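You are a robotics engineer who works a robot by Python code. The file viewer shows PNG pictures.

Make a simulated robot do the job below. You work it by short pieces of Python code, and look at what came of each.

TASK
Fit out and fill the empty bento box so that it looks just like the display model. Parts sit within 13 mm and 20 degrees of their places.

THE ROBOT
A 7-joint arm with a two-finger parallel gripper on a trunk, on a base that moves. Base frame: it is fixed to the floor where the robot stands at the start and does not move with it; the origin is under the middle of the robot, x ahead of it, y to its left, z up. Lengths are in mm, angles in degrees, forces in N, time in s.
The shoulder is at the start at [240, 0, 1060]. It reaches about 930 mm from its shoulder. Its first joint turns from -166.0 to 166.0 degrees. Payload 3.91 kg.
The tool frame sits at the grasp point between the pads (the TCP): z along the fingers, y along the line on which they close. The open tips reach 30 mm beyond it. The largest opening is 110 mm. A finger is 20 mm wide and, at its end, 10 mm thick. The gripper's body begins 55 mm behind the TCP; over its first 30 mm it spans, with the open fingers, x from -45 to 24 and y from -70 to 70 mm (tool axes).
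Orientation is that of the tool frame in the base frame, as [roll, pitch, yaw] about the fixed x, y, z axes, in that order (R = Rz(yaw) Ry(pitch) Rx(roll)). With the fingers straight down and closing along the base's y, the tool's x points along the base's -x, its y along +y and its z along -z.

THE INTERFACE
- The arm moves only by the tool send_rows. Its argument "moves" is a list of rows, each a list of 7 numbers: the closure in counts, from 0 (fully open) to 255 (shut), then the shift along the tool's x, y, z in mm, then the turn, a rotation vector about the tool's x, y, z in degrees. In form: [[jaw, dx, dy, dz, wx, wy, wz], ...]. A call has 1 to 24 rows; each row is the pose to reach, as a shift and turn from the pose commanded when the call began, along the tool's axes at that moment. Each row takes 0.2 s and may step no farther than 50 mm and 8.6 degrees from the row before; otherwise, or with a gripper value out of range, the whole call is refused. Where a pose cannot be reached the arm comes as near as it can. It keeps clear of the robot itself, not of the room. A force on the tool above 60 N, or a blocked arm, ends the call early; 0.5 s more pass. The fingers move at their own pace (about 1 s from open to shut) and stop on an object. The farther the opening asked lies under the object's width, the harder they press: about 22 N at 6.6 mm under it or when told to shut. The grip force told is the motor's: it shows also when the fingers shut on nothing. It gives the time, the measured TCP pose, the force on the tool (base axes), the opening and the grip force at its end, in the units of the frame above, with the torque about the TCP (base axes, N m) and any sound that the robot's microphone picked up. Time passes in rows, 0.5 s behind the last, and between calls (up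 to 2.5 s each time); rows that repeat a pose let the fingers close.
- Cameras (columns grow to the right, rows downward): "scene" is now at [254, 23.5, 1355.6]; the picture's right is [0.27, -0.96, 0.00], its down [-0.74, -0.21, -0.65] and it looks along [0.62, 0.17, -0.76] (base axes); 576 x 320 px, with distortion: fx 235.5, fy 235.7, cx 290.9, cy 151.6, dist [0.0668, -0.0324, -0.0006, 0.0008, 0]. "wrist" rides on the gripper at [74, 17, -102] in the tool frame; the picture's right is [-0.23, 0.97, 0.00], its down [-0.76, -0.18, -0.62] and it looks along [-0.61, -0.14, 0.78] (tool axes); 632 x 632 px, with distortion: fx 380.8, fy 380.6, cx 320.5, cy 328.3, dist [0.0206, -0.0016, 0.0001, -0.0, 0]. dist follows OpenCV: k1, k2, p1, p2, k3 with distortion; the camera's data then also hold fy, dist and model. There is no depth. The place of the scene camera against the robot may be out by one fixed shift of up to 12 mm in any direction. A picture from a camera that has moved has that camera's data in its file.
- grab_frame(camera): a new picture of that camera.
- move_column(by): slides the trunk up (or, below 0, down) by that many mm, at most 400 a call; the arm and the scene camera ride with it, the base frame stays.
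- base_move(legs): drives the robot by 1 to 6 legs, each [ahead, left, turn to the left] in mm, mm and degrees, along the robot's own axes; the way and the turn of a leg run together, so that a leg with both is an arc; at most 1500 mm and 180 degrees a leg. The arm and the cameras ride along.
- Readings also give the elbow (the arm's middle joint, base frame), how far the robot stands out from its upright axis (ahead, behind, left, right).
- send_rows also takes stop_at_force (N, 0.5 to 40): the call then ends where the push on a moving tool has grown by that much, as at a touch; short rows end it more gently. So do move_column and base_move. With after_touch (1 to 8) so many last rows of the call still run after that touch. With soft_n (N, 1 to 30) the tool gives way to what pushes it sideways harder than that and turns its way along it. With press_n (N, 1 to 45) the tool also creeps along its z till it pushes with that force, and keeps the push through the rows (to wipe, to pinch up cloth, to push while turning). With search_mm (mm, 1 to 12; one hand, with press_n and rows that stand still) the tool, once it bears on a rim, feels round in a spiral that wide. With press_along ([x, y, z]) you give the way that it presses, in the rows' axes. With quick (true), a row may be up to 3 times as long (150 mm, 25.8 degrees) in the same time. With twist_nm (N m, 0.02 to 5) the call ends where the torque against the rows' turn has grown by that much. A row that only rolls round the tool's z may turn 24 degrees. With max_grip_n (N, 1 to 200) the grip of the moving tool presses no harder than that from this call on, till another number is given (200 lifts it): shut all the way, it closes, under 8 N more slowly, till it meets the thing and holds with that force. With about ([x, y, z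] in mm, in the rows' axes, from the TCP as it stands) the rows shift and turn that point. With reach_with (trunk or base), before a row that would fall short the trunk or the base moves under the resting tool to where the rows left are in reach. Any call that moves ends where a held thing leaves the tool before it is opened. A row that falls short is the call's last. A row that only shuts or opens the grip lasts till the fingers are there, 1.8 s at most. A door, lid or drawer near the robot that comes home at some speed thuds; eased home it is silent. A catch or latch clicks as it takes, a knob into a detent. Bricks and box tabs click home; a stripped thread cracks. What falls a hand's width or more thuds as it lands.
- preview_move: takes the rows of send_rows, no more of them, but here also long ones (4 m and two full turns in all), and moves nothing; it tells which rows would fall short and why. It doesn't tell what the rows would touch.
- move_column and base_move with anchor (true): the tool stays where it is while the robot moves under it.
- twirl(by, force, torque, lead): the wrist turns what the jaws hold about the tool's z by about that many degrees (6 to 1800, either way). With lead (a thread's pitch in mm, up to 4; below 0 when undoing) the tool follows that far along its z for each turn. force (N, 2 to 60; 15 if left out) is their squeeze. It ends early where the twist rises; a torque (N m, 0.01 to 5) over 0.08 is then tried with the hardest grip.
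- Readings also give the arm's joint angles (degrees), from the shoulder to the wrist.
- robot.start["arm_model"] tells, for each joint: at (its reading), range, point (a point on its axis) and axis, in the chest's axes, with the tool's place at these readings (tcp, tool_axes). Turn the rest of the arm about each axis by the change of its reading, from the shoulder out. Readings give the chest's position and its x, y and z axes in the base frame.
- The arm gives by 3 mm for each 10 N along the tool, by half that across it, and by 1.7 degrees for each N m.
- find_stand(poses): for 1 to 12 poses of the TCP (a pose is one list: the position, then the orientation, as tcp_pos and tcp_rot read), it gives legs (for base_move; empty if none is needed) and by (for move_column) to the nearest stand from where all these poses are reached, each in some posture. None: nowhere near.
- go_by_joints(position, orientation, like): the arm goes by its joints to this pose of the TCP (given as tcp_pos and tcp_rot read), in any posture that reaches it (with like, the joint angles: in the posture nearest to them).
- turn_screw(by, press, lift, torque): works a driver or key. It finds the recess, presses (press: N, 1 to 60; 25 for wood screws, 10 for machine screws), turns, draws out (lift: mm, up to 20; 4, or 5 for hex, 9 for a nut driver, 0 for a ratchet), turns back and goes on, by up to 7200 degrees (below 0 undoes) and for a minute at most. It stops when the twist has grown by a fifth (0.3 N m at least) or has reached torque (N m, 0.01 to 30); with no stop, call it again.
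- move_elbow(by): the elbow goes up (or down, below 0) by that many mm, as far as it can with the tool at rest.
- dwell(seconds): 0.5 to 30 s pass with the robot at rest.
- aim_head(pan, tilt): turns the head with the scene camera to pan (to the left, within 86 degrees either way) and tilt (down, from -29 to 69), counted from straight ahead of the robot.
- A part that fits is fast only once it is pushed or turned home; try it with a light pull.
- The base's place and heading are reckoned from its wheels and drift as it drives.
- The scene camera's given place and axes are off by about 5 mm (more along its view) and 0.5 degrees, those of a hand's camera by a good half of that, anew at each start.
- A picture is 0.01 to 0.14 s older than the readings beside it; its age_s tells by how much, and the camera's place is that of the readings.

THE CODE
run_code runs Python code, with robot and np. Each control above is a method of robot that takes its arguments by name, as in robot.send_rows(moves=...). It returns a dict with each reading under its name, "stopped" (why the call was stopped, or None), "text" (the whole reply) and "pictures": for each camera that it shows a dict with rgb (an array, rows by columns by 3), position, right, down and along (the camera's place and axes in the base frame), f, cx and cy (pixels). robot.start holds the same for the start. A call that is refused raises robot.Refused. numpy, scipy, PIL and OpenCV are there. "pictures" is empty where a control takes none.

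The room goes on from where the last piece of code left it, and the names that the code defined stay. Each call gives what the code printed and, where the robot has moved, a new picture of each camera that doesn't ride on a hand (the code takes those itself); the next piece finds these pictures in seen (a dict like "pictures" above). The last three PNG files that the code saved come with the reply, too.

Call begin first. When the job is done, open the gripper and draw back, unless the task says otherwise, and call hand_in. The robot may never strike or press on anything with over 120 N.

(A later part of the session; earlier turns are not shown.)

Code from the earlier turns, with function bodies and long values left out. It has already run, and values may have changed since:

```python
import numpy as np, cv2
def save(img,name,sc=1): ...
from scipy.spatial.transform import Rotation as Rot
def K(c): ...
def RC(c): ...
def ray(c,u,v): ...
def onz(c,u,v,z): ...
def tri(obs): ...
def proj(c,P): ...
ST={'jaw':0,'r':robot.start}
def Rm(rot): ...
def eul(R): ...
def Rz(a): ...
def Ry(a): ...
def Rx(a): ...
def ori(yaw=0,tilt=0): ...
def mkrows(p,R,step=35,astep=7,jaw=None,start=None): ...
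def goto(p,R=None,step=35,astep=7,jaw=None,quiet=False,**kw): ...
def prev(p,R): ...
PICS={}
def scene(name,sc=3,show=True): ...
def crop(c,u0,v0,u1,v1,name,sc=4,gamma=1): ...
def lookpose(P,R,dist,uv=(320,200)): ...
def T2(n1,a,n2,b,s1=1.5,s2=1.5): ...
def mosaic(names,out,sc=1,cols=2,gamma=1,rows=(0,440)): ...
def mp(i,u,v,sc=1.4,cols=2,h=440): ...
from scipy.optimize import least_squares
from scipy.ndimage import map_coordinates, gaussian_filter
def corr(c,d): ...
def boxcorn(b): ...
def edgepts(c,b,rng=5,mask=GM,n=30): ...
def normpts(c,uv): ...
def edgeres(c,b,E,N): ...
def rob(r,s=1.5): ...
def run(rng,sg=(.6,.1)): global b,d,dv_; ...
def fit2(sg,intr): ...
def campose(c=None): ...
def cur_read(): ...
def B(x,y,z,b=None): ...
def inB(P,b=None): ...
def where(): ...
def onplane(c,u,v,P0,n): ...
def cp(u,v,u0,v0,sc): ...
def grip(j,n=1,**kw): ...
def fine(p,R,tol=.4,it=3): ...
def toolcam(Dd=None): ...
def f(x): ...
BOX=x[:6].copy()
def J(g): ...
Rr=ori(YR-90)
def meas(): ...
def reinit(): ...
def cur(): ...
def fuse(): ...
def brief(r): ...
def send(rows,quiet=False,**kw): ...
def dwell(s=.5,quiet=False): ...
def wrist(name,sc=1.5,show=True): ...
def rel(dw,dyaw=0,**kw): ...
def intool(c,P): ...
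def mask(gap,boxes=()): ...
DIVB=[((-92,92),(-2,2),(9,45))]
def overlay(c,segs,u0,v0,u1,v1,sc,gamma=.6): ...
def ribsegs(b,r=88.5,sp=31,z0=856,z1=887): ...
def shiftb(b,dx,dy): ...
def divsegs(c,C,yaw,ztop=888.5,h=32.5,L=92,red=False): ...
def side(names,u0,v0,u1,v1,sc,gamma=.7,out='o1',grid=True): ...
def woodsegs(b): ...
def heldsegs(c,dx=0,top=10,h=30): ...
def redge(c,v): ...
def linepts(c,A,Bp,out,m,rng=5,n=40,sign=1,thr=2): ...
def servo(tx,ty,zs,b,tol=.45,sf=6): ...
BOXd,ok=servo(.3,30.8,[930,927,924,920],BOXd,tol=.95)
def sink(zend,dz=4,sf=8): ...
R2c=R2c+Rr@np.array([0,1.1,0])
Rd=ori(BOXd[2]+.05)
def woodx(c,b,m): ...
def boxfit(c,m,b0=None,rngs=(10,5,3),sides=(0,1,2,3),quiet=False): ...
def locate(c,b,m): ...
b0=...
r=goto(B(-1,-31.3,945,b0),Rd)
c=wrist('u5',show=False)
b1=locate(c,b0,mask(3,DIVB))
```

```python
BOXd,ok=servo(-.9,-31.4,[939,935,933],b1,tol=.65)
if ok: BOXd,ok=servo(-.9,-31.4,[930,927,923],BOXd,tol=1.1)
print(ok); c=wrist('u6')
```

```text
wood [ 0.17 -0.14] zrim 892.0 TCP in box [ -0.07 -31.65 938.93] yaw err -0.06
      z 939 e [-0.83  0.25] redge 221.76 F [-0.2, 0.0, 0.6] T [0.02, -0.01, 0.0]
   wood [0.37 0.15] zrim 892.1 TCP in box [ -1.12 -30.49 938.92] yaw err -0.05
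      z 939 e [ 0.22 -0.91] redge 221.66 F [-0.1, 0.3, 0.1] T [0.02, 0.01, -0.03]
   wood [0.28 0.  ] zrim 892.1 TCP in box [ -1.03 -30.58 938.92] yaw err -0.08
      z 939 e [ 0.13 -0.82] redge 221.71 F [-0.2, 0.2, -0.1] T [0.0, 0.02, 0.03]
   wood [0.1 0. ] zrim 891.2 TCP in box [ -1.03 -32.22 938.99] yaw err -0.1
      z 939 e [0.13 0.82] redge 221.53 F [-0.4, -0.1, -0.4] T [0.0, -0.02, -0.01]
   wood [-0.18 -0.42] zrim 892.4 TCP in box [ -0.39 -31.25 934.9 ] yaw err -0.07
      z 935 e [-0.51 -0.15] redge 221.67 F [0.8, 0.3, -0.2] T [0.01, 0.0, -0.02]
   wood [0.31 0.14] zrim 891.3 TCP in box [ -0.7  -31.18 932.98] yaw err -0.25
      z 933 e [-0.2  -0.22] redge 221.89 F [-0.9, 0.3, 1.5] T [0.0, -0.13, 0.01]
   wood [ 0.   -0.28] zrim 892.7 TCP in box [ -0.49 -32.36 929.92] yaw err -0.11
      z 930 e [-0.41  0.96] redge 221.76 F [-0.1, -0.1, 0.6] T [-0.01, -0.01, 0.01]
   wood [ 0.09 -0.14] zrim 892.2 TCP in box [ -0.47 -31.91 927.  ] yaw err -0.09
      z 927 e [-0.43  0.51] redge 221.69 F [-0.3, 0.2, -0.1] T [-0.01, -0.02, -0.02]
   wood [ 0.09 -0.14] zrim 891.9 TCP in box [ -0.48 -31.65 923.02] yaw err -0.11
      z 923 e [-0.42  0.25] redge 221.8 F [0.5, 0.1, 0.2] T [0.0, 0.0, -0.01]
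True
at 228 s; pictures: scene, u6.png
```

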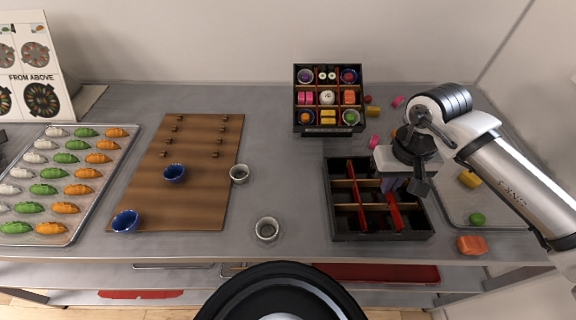

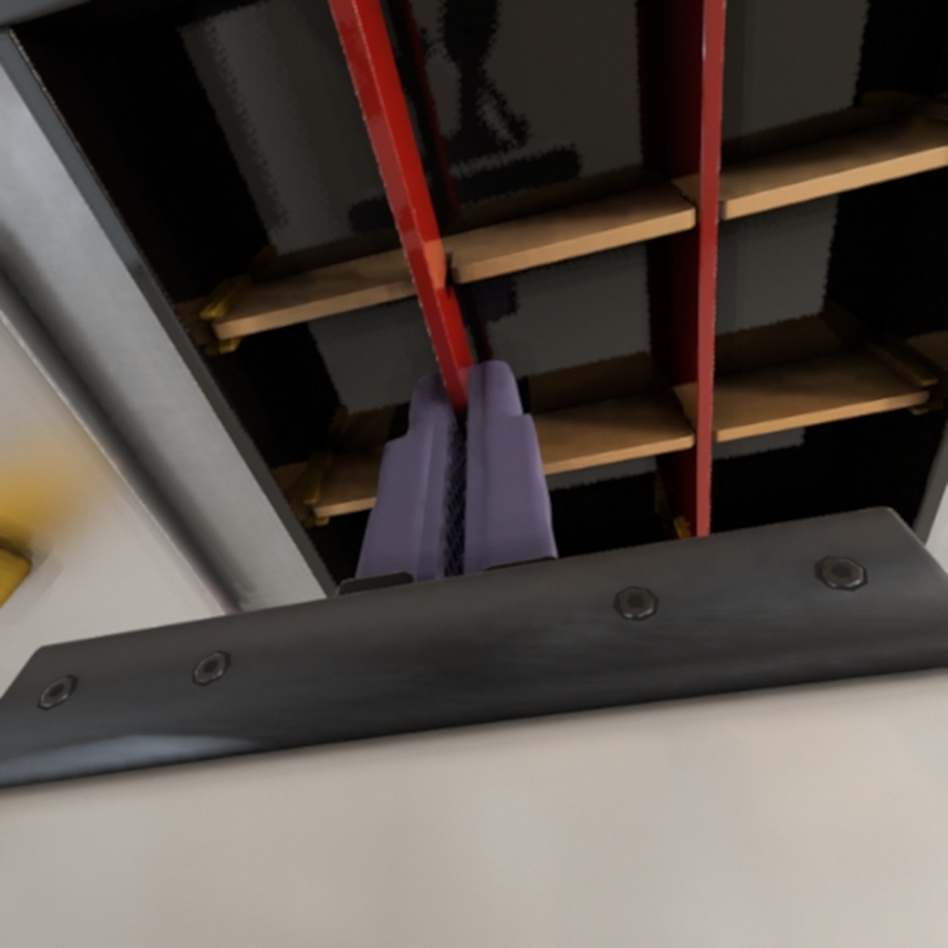

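```python
r=sink(893); dwell(); c=wrist('u7'); print(redge(c,10))
```

```text
t 229.2 pos [664.1, -32.6, 920.4] F [-0.1, 1.3, 0.4] T [0.07, 0.01, -0.03] gap 2.9 grip 22.6 e [-0.9  0.1  1. ] [ 0.15 -0.01 -0.04]
t 230.2 pos [665.2, -33.8, 915.0] F [1.1, 2.4, 0.6] T [0.1, 0.0, 0.0] gap 2.9 grip 22.0 e [-0.4 -0.8  0.2] [0.18 0.08 0.03]
t 231.1 pos [665.0, -33.4, 910.8] F [-0.4, 0.0, 0.0] T [-0.01, 0.0, 0.01] gap 2.9 grip 22.3 e [-0.3 -0.6 -1.1] [ 0.05  0.03 -0.01]
t 232.0 pos [665.1, -32.6, 906.4] F [0.1, 0.2, -0.1] T [0.01, 0.02, -0.01] gap 2.9 grip 22.1 e [-0.   0.3 -0. ] [ 0.08 -0.02  0.04]
t 233.0 pos [665.6, -33.3, 902.1] F [0.7, 0.2, -0.3] T [0.03, 0.01, -0.02] gap 2.9 grip 21.9 e [-0.5 -0.9 -0.6] [ 0.01  0.01 -0.02]
t 233.9 pos [666.1, -33.2, 899.0] F [1.2, -0.4, -1.5] T [0.0, -0.01, 0.02] gap 2.9 grip 22.3 e [ 0.8 -0.5  0.3] [ 0.05 -0.02  0.01]
t 235.3 pos [665.0, -32.7, 897.1] F [0.0, -0.1, 0.5] T [-0.02, 0.05, 0.0] gap 2.9 grip 21.9 e [ 0.8 -0.5  0.3] [ 0.05 -0.02  0.01]
    ["stopped in row 3: the force on the tool changed by as much as was asked; the commanded pose now lies on the row's line, as far along as the tool got"]
t 235.8 pos [665.1, -32.7, 897.1] F [-1.1, 0.4, -0.3] T [-0.01, 0.01, 0.0] gap 2.9 grip 21.9 e [ 0.8 -0.5  0.3] [ 0.05 -0.02  0.01]
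    ['mean force: [-0.1, -0.04, -0.21]']
221.79
at 236 s; pictures: scene, u7.png
```

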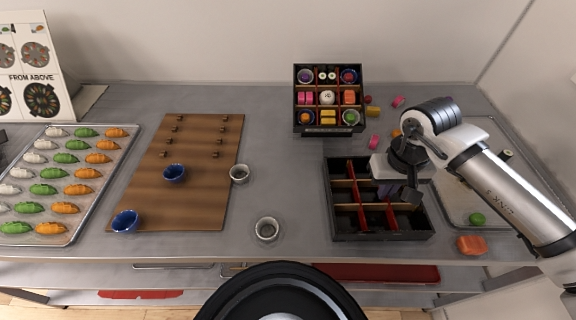

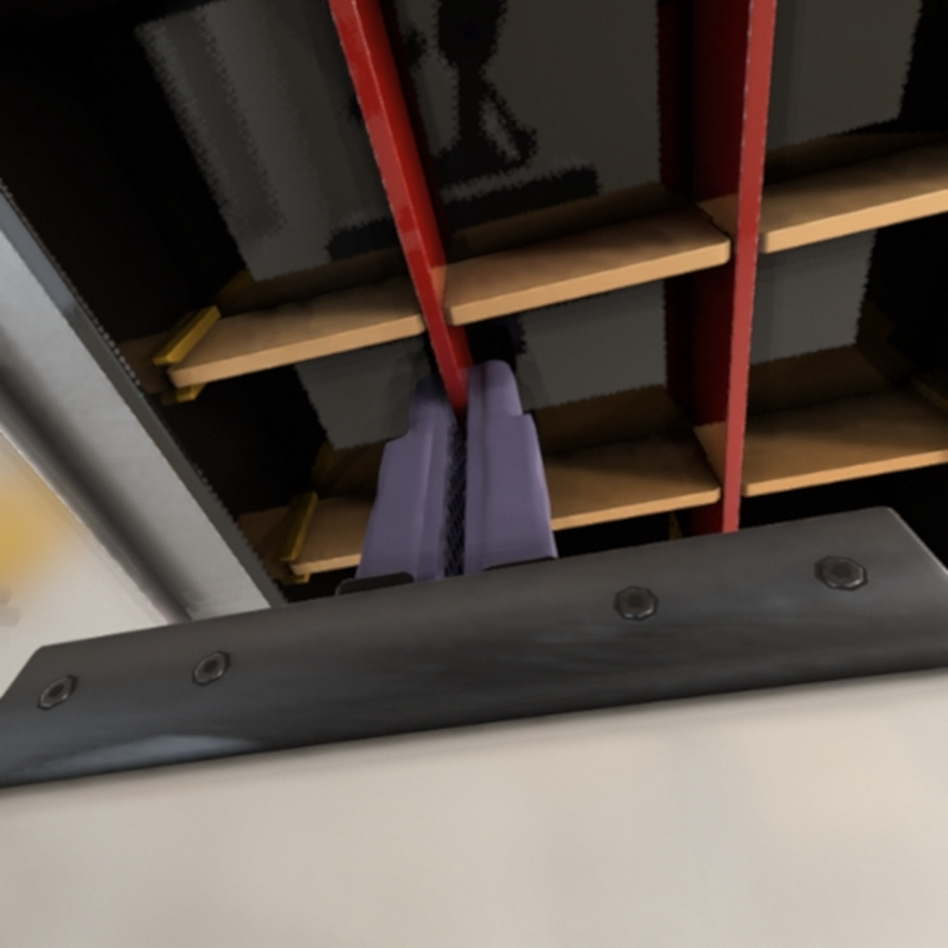

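```python
grip(J(24),2); rel([0,0,60],step=20,quiet=True)
goto(B(10,0,1090,BOXd),Rd,jaw=0); c=wrist('v0',show=False); BOX1=locate(c,BOXd,mask(110)); print(BOX1)
for i,(P,yaw) in enumerate([((615,270,878),-82),((600,500,885),-82),((600,500,885),-20),((615,270,878),-20)]):
    R=ori(yaw); p=lookpose(P,R,300,(320,170)); goto(p,R); dwell(quiet=True); wrist('cu%d'%i,show=False)
mosaic(['cu0','cu1','cu2','cu3'],'m',1.4); crop('v0',60,0,560,400,'c1',3,.7)
```

```text
t 236.6 pos [665.1, -32.7, 897.2] F [0.2, 0.1, -0.6] T [-0.02, 0.01, 0.01] gap 23.9 grip 0.0 e [ 0.8 -0.5  0.3] [ 0.05 -0.02  0.01]
    ['mean force: [-0.05, 0.09, 0.13]']
t 239.1 pos [671.0, 2.4, 1089.8] F [-0.9, 0.8, 0.8] T [0.01, 0.02, -0.04] gap 109.6 grip 0.0 e [ 0.8  2.  -0. ] [ 0.05 -0.09  0.05]
   wood [-0.36  0.  ] zrim 891.7 TCP in box [  10.36    1.28 1090.  ] yaw err 0.04
[660.28031332  -2.47463245   9.30096479  99.47011314  99.36963941 891.6618712 ]
t 242.4 pos [613.6, 277.1, 1062.9] F [-0.2, 0.5, 0.0] T [0.01, 0.01, -0.01] gap 109.6 grip 0.0 e [-2.9  0.4 -1.5] [ 0.14  0.02 -0.19]
t 244.7 pos [601.8, 504.5, 1073.4] F [0.7, 0.5, -0.5] T [-0.01, 0.0, -0.02] gap 109.6 grip 0.1 e [-0.2 -2.3  1.9] [-0.27  0.04 -0.04]
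t 247.4 pos [595.4, 503.1, 1069.5] F [0.8, 0.0, -0.6] T [0.02, -0.02, 0.0] gap 109.6 grip 0.1 e [-0.1 -0.1 -1.5] [-0.05 -0.1   0.36]
t 249.6 pos [609.8, 275.2, 1064.1] F [-0.1, 0.1, 0.2] T [0.0, -0.01, -0.01] gap 109.6 grip 0.1 e [ 0.   0.7 -0.5] [0.21 0.   0.23]
at 250 s; pictures: scene, m.png, c1.png
```

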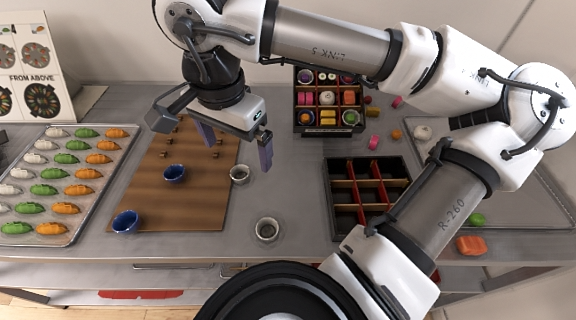

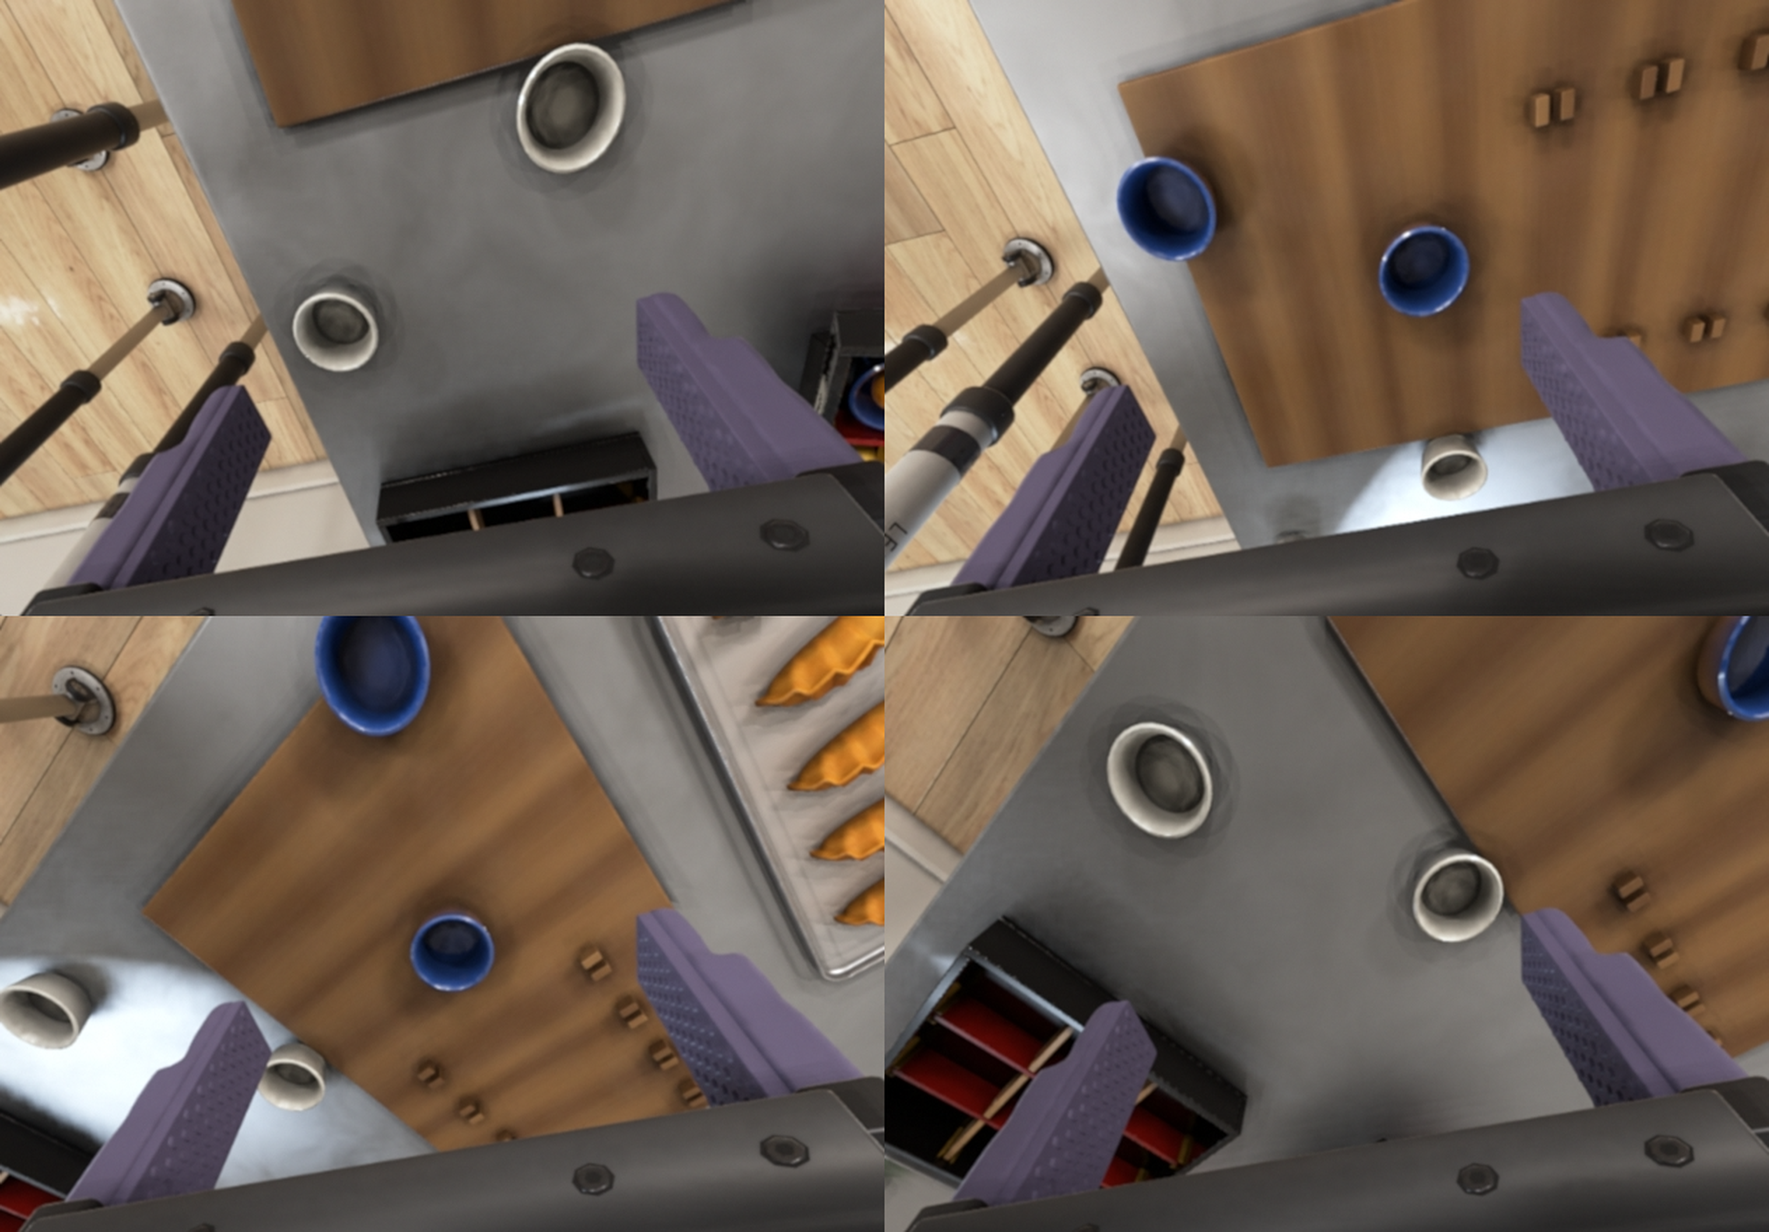

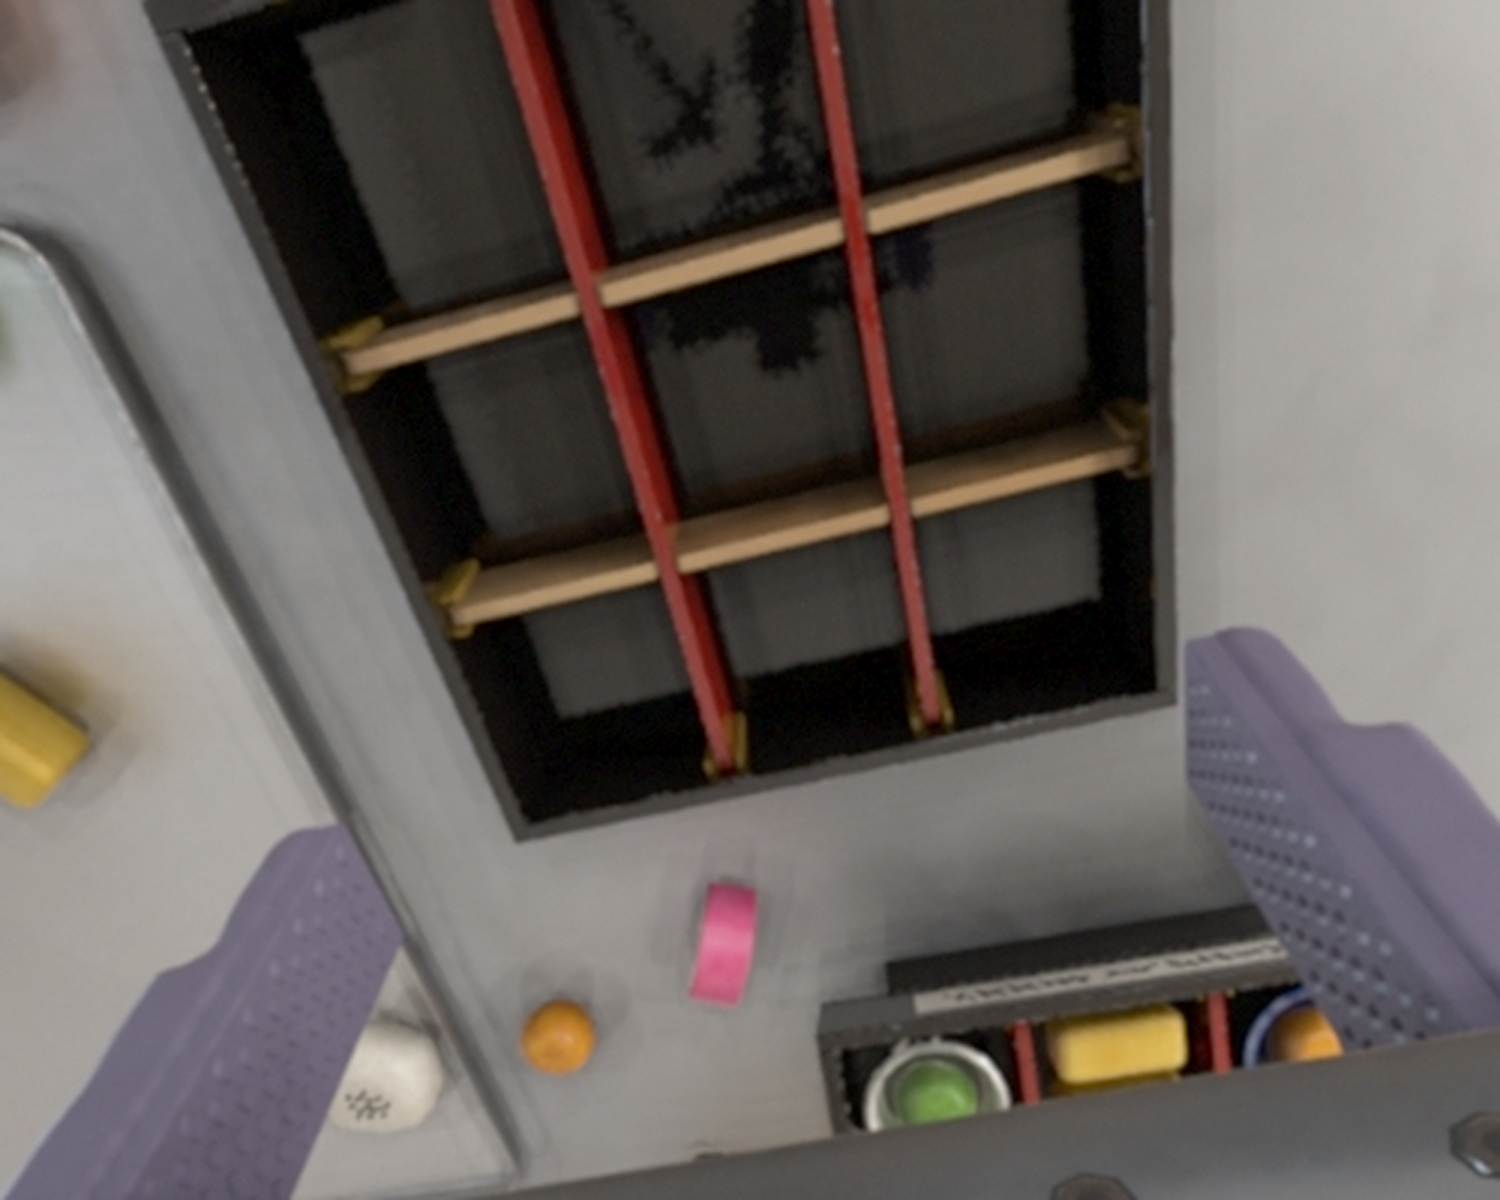

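```python
cups={'s1':[(0,571,107),(1,1454,471),(2,292,1083),(3,1458,897)],'s2':[(0,335,331),(3,1159,780)],'b1':[(1,1166,208),(2,373,671)],'b2':[(1,1424,271),(2,452,953)]}
def circ(C,r,n=48): 
    a=np.linspace(0,2*np.pi,n); return np.array(C)+np.c_[r*np.cos(a),r*np.sin(a),0*a]
CUP={}
for k,o in cups.items():
    P,e=tri([(PICS['cu%d'%i],)+mp(i,u,v) for i,u,v in o]); CUP[k]=P; print(k,P,e)
def tile(c,C,segs,half=55,sc=4.5,gamma=.8):
    q=proj(c,C)[0]; u0=int(np.clip(q[0]-half,0,632-2*half)); v0=int(np.clip(q[1]-half,0,632-2*half))
    return overlay(c,segs,u0,v0,u0+2*half,v0+2*half,sc,gamma)
rows=[]
for k,o in cups.items():
    zb=850 if k[0]=='s' else 858
    rows.append(np.vstack([tile(PICS['cu%d'%i],CUP[k],[(circ(CUP[k],24),(255,0,0)),(circ([*CUP[k][:2],zb],19),(0,255,0))],sc=4) for i,u,v in (o[0],o[-1])]))
save(np.hstack(rows),'o1.png')
```

```text
s1 [679.3 318.3 870.9] [1.5, 1.1, 1.6, 1.1]
s2 [544.6 216.6 863.5] [0.3, 0.3]
b1 [522.4 518.2 885.3] [1.5, 1.5]
b2 [652.8 474.  880.6] [0.7, 0.7]
at 250 s; pictures: o1.png
```

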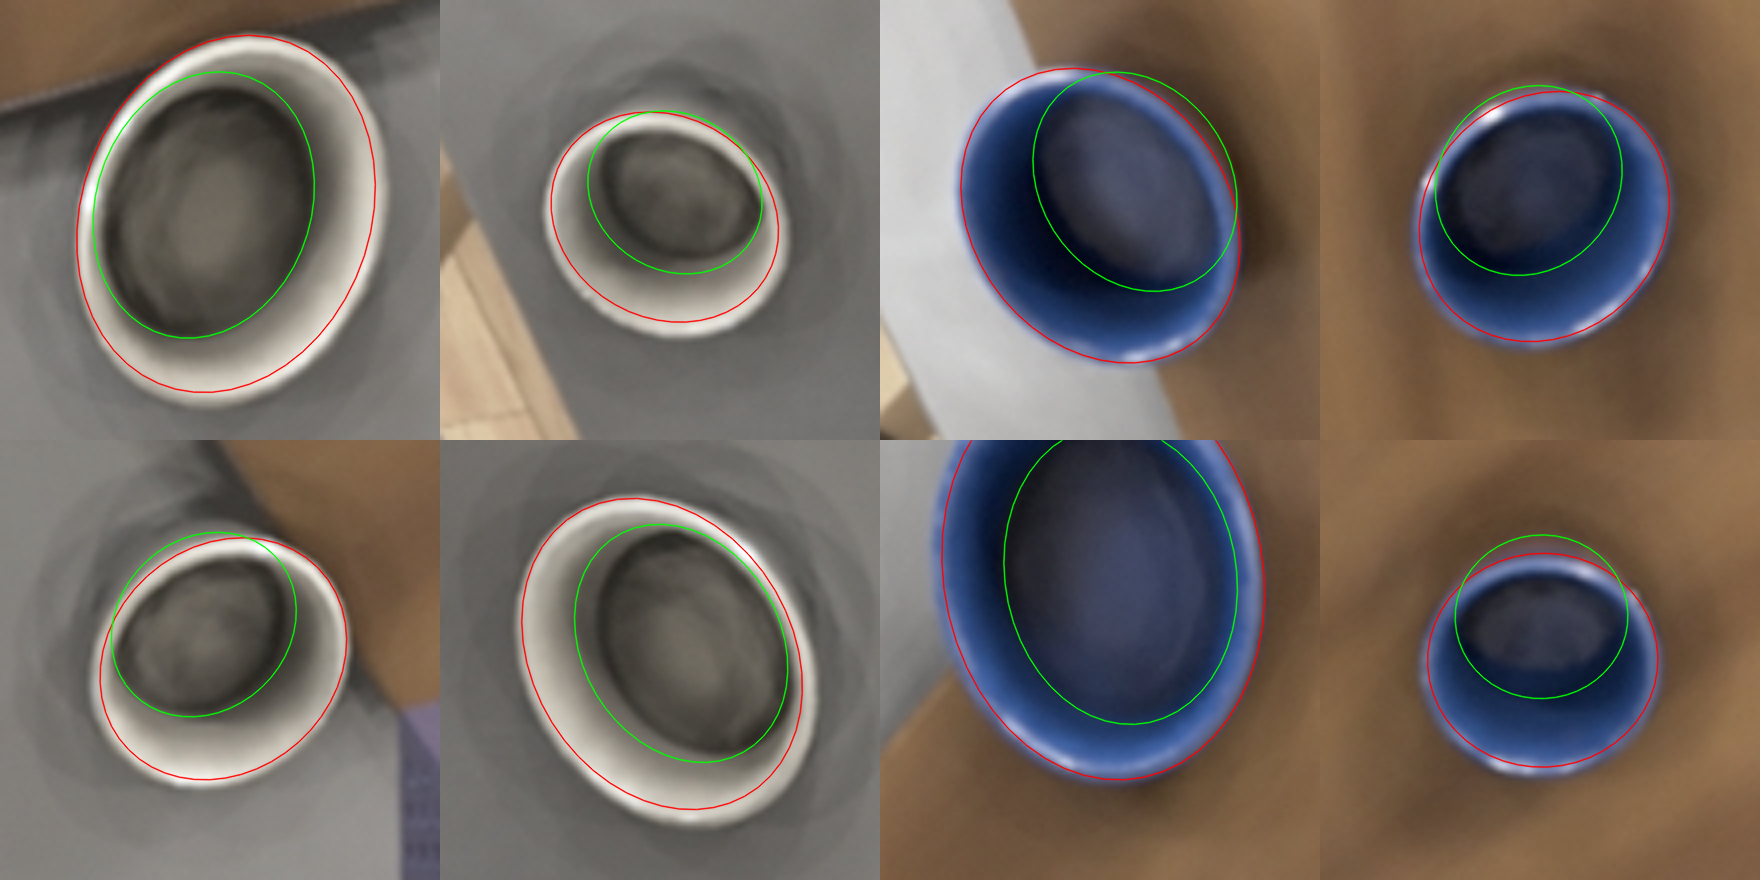

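```python
def circpts(c,C,r,kind,m,rng=5):
    im=c['rgb'].astype(float)
    g=gaussian_filter(-im.mean(2) if kind=='s' else im[...,0]-im[...,2],.6); res=[]
    v_=np.array(C)-c['position']; 
    for a in np.linspace(0,2*np.pi,60,endpoint=False):
        u=np.array([np.cos(a),np.sin(a),0])
        if (u@v_)/(-v_[2])<-.15: continue
        q=proj(c,[C+r*u,C+r*u+np.array([-u[1],u[0],0])*.3,C+(r+1)*u])
        if not(6<q[0,0]<626 and 6<q[0,1]<626) or m[int(q[0,1]),int(q[0,0])]: continue
        tg=q[1]-q[0]; tg/=np.linalg.norm(tg); nn=np.array([-tg[1],tg[0]])
        if nn@(q[2]-q[0])<0: nn=-nn
        ss=np.arange(-rng,rng+.01,.25)
        v=np.mean([map_coordinates(g,[q[0,1]+ss*nn[1]+k*tg[1],q[0,0]+ss*nn[0]+k*tg[0]],order=1) for k in (-1,0,1)],0)
        dv=gaussian_filter(np.gradient(v),1.5); i=np.argmax(dv)
        if i<2 or i>len(ss)-3 or dv[i]<1: continue
        res.append(q[0]+nn*ss[i])
    return np.array(res)
def circfit(cs,C,r,kind,ms=None,fix=None,rngs=(7,4,3)):
    x=np.r_[C,r].astype(float)
    for rng in rngs:
        P=[circpts(c,x[:3],x[3],kind,mask(110) if ms is None else ms[i],rng) for i,c in enumerate(cs)]
        Rs=[(c['position'],normpts(c,p)@RC(c).T) for c,p in zip(cs,P) if len(p)]
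        def f(x):
            rs=[]
            for o,dd in Rs:
                X=o+dd*((x[2]-o[2])/dd[:,2])[:,None]; rs.append(np.linalg.norm(X[:,:2]-x[:2],axis=1)-x[3])
            f.r=np.concatenate(rs); pr=[] if fix is None else [(x[2]-fix[0])/fix[2],(x[3]-fix[1])/.05]
            return np.r_[rob(f.r/.4)*.5,pr]
        x=least_squares(f,x).x; f(x)
    print('cup',x.round(2),'rms',np.sqrt(np.median(f.r**2)).round(2),[len(p) for p in P]); return x
circfit([PICS[n] for n in ('cu0','cu1','cu3','d1','b0')],[679,320,877],24.5,'s')
circfit([PICS[n] for n in ('cu0','cu3','k14','k13')][:2],[545,218,876],24.5,'s')
circfit([PICS[n] for n in ('cu1','cu2','d0','d1','p0','p1','p3')],[654,475,885],24.5,'b',ms=[mask(110)]*4+[mask(36)]*2+[mask(3,DIVB)])
circfit([PICS[n] for n in ('cu1','cu2')],[522,518,885],24.5,'b')
```

```text
cup [678.73 318.36 875.7   24.33] rms 0.5 [44, 0, 37, 18, 46]
cup [546.07 218.43 871.17  24.77] rms 0.29 [35, 39]
cup [652.16 474.12 883.71  24.53] rms 0.31 [38, 36, 34, 36, 34, 33, 35]
cup [521.5  517.47 884.01  24.6 ] rms 0.15 [35, 41]
at 250 s; pictures: none, as the robot has not moved
```

```python
CUP={'s1':np.array([678.7,318.4,876]),'s2':np.array([546.5,218.7,876]),'b2':np.array([652.2,474.1,884]),'b1':np.array([521.5,517.5,884])}
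Rw=ori(BOX1[2]-90)
def cuphover(k,R):
    C=CUP[k]; goto([C[0],C[1],1010],R,jaw=J(4),quiet=True); goto([C[0],C[1],C[2]+45],R); c=wrist('ch',show=False)
    x=circfit([c],C,24.4,k[0],ms=[mask(4)],fix=(C[2],24.4,1.)); print('in tool',intool(c,x[:3]).round(1))
    save(overlay(c,[(circ(x[:3],x[3]),(255,0,0))],180,120,440,380,3,.8),'o1.png'); return x
x=cuphover('b2',Rw)
```

```text
t 253.5 pos [650.0, 474.0, 928.8] F [0.5, 0.1, -0.3] T [-0.01, 0.01, -0.01] gap 4.5 grip 0.0 e [-1.9 -0.3  0.3] [ 0.   -0.01  0.11]
cup [653.22 474.96 884.13  24.4 ] rms 0.01 [13]
in tool [ 0.7  1.3 44.9]
at 253 s; pictures: scene, o1.png
```

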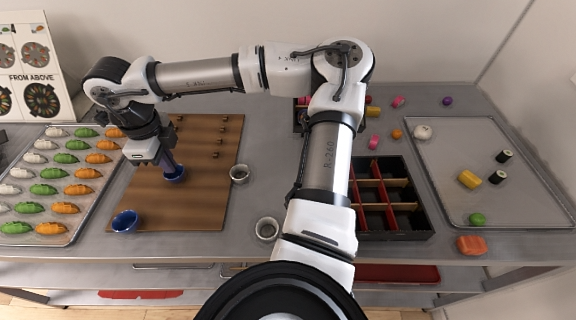

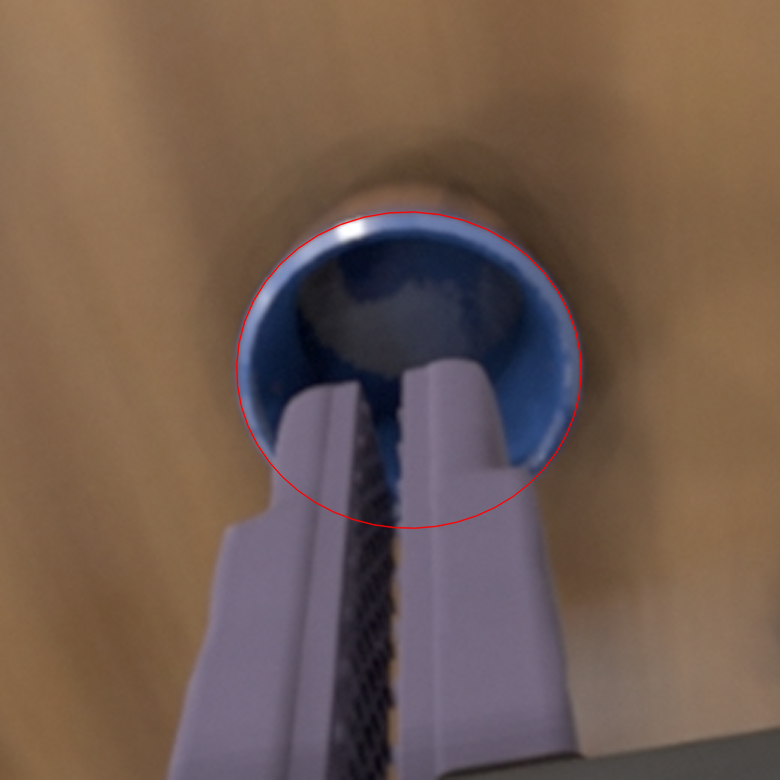

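```python
r=goto([x[0],x[1],898],Rw,step=6,stop_at_force=5)
for g in (10,14,18,22):
    r=grip(J(g),2,quiet=True); print(g,r['finger_gap'],r['grip_force'],r['force'])
    if abs(r['grip_force'])>6: break
wrist('ci')
```

```text
t 255.1 pos [653.5, 473.3, 897.4] F [-0.7, -0.9, -0.2] T [0.01, 0.04, -0.01] gap 4.5 grip 0.0 e [-0.2 -1.1 -0.3] [-0.07 -0.02  0.05]
10 9.0 0.0 [-0.7, -0.2, 0.3]
14 12.5 0.2 [-0.3, 0.4, -0.6]
18 14.0 0.1 [-0.5, 0.6, 0.3]
22 14.5 0.2 [-0.5, 0.5, -0.3]
at 268 s; pictures: scene, ci.png
```

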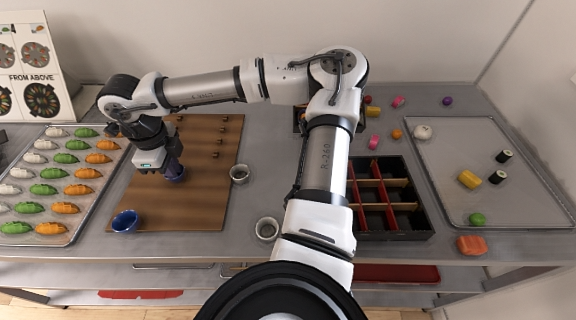

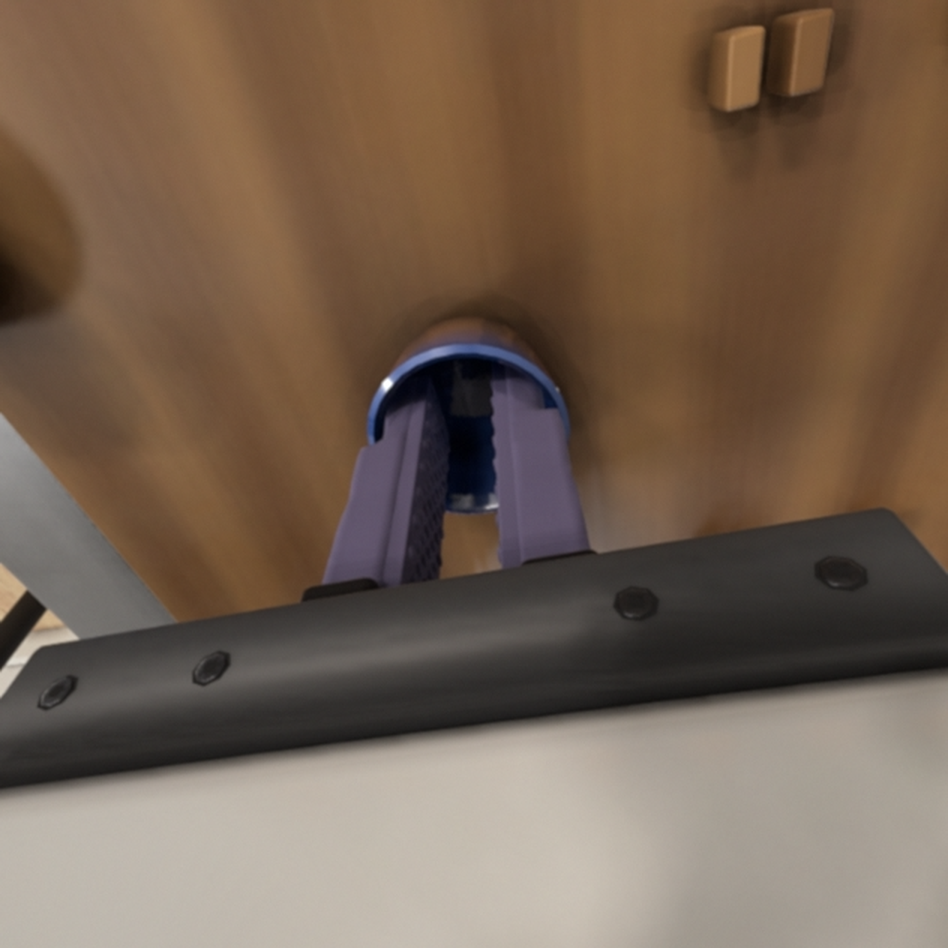

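```python
rel([0,0,6],step=3); wrist('ci1',show=False); dwell(4); wrist('ci2',show=False)
side(['ci','ci1','ci2'],230,190,400,360,3.5,.9)
```

```text
t 270.5 pos [651.2, 474.4, 903.3] F [-0.6, -0.8, -0.6] T [0.01, -0.01, 0.02] gap 14.6 grip 0.1 e [-2.  -0.6 -0.2] [-0.05  0.02  0.07]
t 274.7 pos [651.4, 474.4, 903.2] F [0.0, -0.2, -0.8] T [0.0, -0.01, -0.01] gap 15.1 grip 0.1 e [-2.  -0.6 -0.2] [-0.05  0.02  0.07]
    ['mean force: [0.08, -0.09, -0.23]']
at 275 s; pictures: scene, o1.png
```

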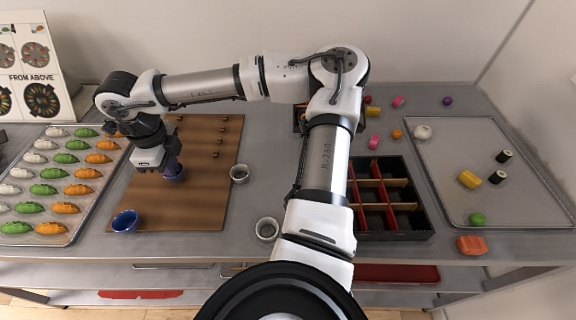

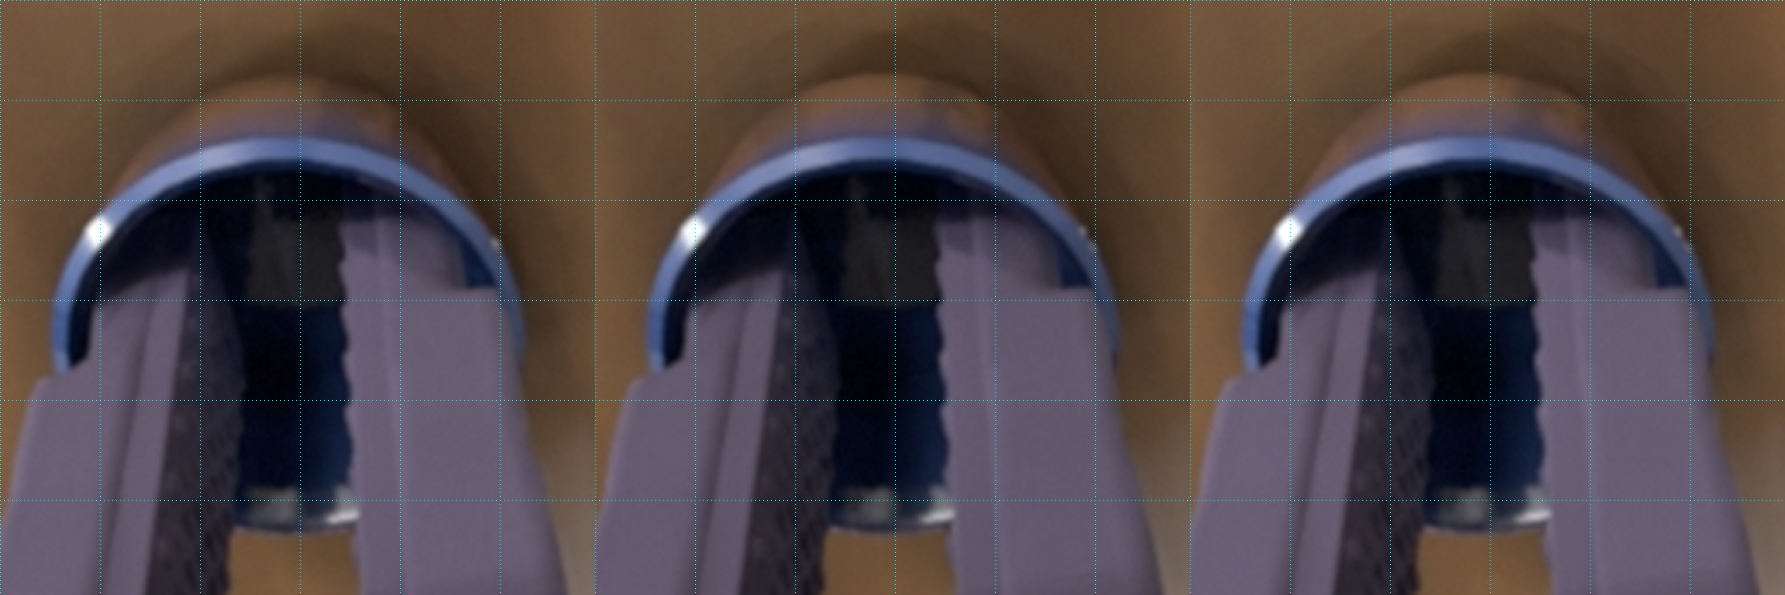

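```python
c=PICS['a2']
cor=np.array([cp(*uv,170,70,4) for uv in [(60,238),(1092,70),(1137,1092),(247,1187)]])
obj=np.array([[-99.4,-99.4,0],[-99.4,99.4,0],[99.4,99.4,0],[99.4,-99.4,0.]])
ok,rv,tv=cv2.solvePnP(obj,cor,K(c),np.array(c['dist'],float),flags=cv2.SOLVEPNP_IPPE)
rv,tv=cv2.solvePnPRefineLM(obj,cor,K(c),np.array(c['dist'],float),rv,tv)
Rmod=cv2.Rodrigues(rv)[0]; print(cv2.projectPoints(obj,rv,tv,K(c),np.array(c['dist'],float))[0][:,0]-cor, eul(RC(c)@Rmod), c['position']+RC(c)@tv[:,0])
cm=dict(c); cm['position']=-Rmod.T@tv[:,0]; cm['right'],cm['down'],cm['along']=Rmod; print(cm['position'])
its={'cupNR':((283,411),-9),'cupNL':((905,318),-9),'cupFR':((384,1006),-9),'cupFL':((950,941),-9),'green':((292,418),-20),'orange':((905,324),-20),'red':((387,1001),-20),'purple':((948,938),-20),
'tam1':((578,305),-15),'tam1a':((474,322),-15),'tam1b':((684,288),-15),'tam2':((596,432),-15),'tam2a':((493,448),-15),'tam2b':((699,417),-15),'salmon':((340,723),-18),'sal_a':((325,612),-18),'sal_b':((360,833),-18),'sal_c':((260,730),-20),'sal_d':((425,712),-20),'rice':((630,685),-18),'riceL':((528,690),-18),'riceR':((734,680),-18),'riceT':((622,578),-18),'riceB':((640,793),-18),'sesame':((624,688),-5),'kam1':((866,652),-20),'kam1a':((857,549),-28),'kam1b':((872,755),-28),'kam2':((978,640),-20),'mak1':((600,988),-8),'mak2':((723,974),-8),'x1':((458,555),-5),'x2':((760,512),-5),'x3':((504,850),-5),'x4':((788,814),-5)}
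for k,(uv,z) in its.items(): print(k,onz(cm,*cp(*uv,170,70,4),z).round(1))
```

```text
[[ 0.08080906 -0.26364337]
 [-0.23419348 -0.06726274]
 [-0.10515017  0.25506252]
 [ 0.30702474  0.12339316]] [  0.09406692 -24.92233726   7.7561795 ] [922.27183877 118.042636   949.63856258]
[ -5.88318021  13.41156688 324.24100828]
cupNR [-63.9 -63.6  -9. ]
cupNL [-63.9  63.8  -9. ]
cupFR [ 62.9 -63.5  -9. ]
cupFL [63.  63.5 -9. ]
green [-64.2 -64.5 -20. ]
orange [-64.6  65.3 -20. ]
red [ 64.  -65.1 -20. ]
purple [ 64.5  64.8 -20. ]
tam1 [-76.6  -0.8 -15. ]
tam1a [-76.4 -22.5 -15. ]
tam1b [-76.7  21.  -15. ]
tam2 [-52.1  -0.3 -15. ]
tam2a [-51.9 -22.1 -15. ]
tam2b [-52.1  21.3 -15. ]
salmon [ -0.2 -64.8 -18. ]
sal_a [-24.1 -63.9 -18. ]
sal_b [ 24.4 -64.4 -18. ]
sal_c [ -0.9 -83.4 -20. ]
sal_d [ -0.2 -45.8 -20. ]
rice [ -0.2   0.3 -18. ]
riceL [ -2.  -22.1 -18. ]
riceR [  1.6  22.9 -18. ]
riceT [-22.7   1.3 -18. ]
riceB [ 23.3  -0.4 -18. ]
sesame [ 0.  -0.6 -5. ]
kam1 [ -0.5  51.9 -20. ]
kam1a [-22.4  52.7 -28. ]
kam1b [ 22.2  52.2 -28. ]
kam2 [  0.1  75.9 -20. ]
mak1 [ 64.3 -14.2  -8. ]
mak2 [64.3 13.4 -8. ]
x1 [-31.  -31.4  -5. ]
x2 [-31.1  31.3  -5. ]
x3 [ 30.7 -30.7  -5. ]
x4 [30.6 31.  -5. ]
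at 275 s; pictures: none, as the robot has not moved
```

```python
BX=np.array([660.3,-1.3,9.35,99.47,99.37,891.7]); BOX=BX.copy()
def path(pts,step=35,astep=7,**kw):
    p0,R0_=cur(); rows=[]; pp,Rp=p0,R0_
    for p,R,*st in pts:
        p=np.array(p,float); s_=st[0] if st else step
        rv=Rot.from_matrix(Rp.T@R).as_rotvec(); n=int(max(1,np.ceil(np.linalg.norm(p-pp)/s_),np.ceil(np.degrees(np.linalg.norm(rv))/astep)))
        for i in range(1,n+1):
            pi=pp+(p-pp)*i/n; Ri=Rp@Rot.from_rotvec(rv*i/n).as_matrix()
            rows.append([ST['jaw']]+list(map(float,R0_.T@(pi-p0)))+list(map(float,Rot.from_matrix(R0_.T@Ri).as_rotvec(degrees=True))))
        pp,Rp=p,R
    assert len(rows)<=24,len(rows)
    return send(rows,**kw)
p,R=cur()
r=path([([p[0],p[1],955],Rw,25),(B(63.3,-63.3,955),Rw),(B(63.3,-63.3,940),Rw,15)])
c=wrist('cp',show=False)
assert r['finger_gap']<18.5
r=goto(B(63.3,-63.3,892),Rw,step=4,stop_at_force=4); wrist('cp2',show=False)
mosaic(['cp','cp2'],'m',1.4,gamma=.7)
```

```text
t 281.1 pos [733.4, -54.4, 938.5] F [-0.8, 0.7, -0.4] T [0.01, -0.02, 0.03] gap 15.4 grip 0.0 e [-0.2 -0.1 -0.8] [0.05 0.01 0.07]
t 284.3 pos [733.1, -53.0, 895.5] F [0.6, 0.0, 0.6] T [0.0, -0.01, 0.02] gap 15.4 grip 0.1 e [-0.2 -0.1 -0.8] [0.05 0.01 0.07]
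    ["stopped in row 12: the force on the tool changed by as much as was asked; the commanded pose now lies on the row's line, as far along as the tool got"]
at 284 s; pictures: scene, m.png
```

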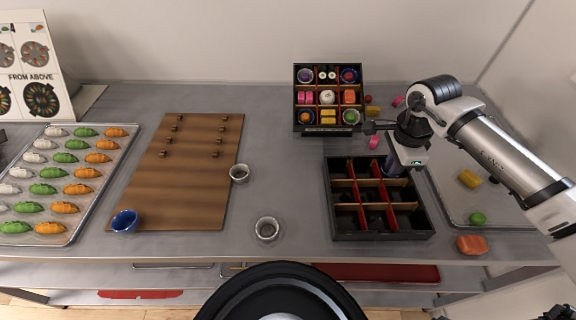

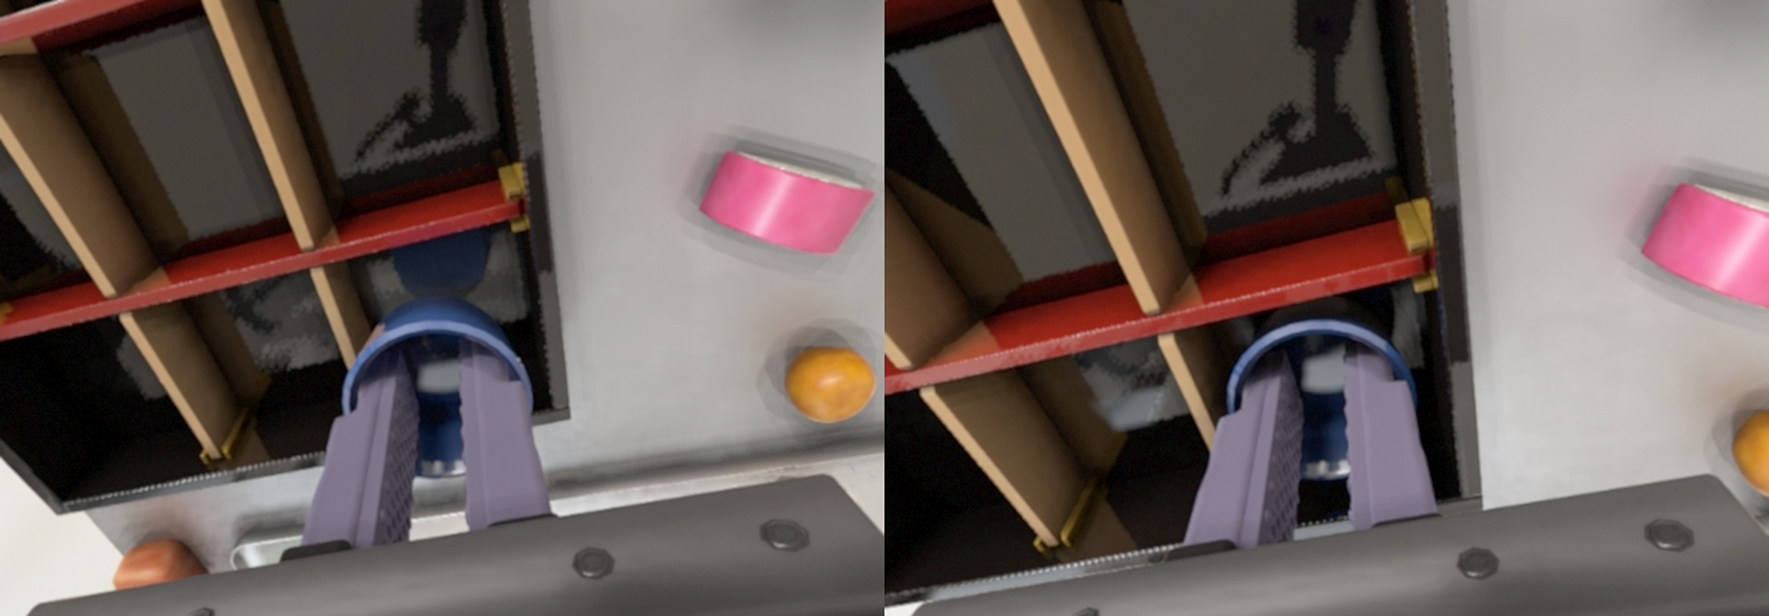

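```python
grip(J(4),2); rel([0,0,70],step=15,quiet=True); c=wrist('cq',show=False)
xx=circfit([c],B(63.3,-63.3,882),24.4,'b',ms=[mask(4)],fix=(882,24.4,1.)); print(inB(xx[:3]))
rel([0,0,40],quiet=True)
x=cuphover('b1',Rw); crop('cq',120,100,480,400,'c1',2.5,.7)
```

```text
t 287.4 pos [733.1, -53.0, 895.5] F [0.3, -1.3, 0.3] T [-0.01, -0.02, -0.02] gap 4.6 grip 0.0 e [-0.2 -0.1 -0.8] [0.05 0.01 0.07]
    ['mean force: [0.02, 0.03, -0.02]']
cup [732.82 -55.51 881.88  24.4 ] rms 0.18 [18]
[ 62.75367383 -65.269062   881.87502875]
t 295.1 pos [522.0, 516.3, 929.1] F [-0.4, 0.1, 0.1] T [0.06, 0.01, 0.04] gap 4.6 grip 0.0 e [-0.1 -1.4  0.2] [-0.06 -0.03  0.09]
cup [521.56 518.13 884.15  24.4 ] rms 0.09 [11]
in tool [ 0.8  0.2 44.9]
at 295 s; pictures: scene, o1.png, c1.png
```

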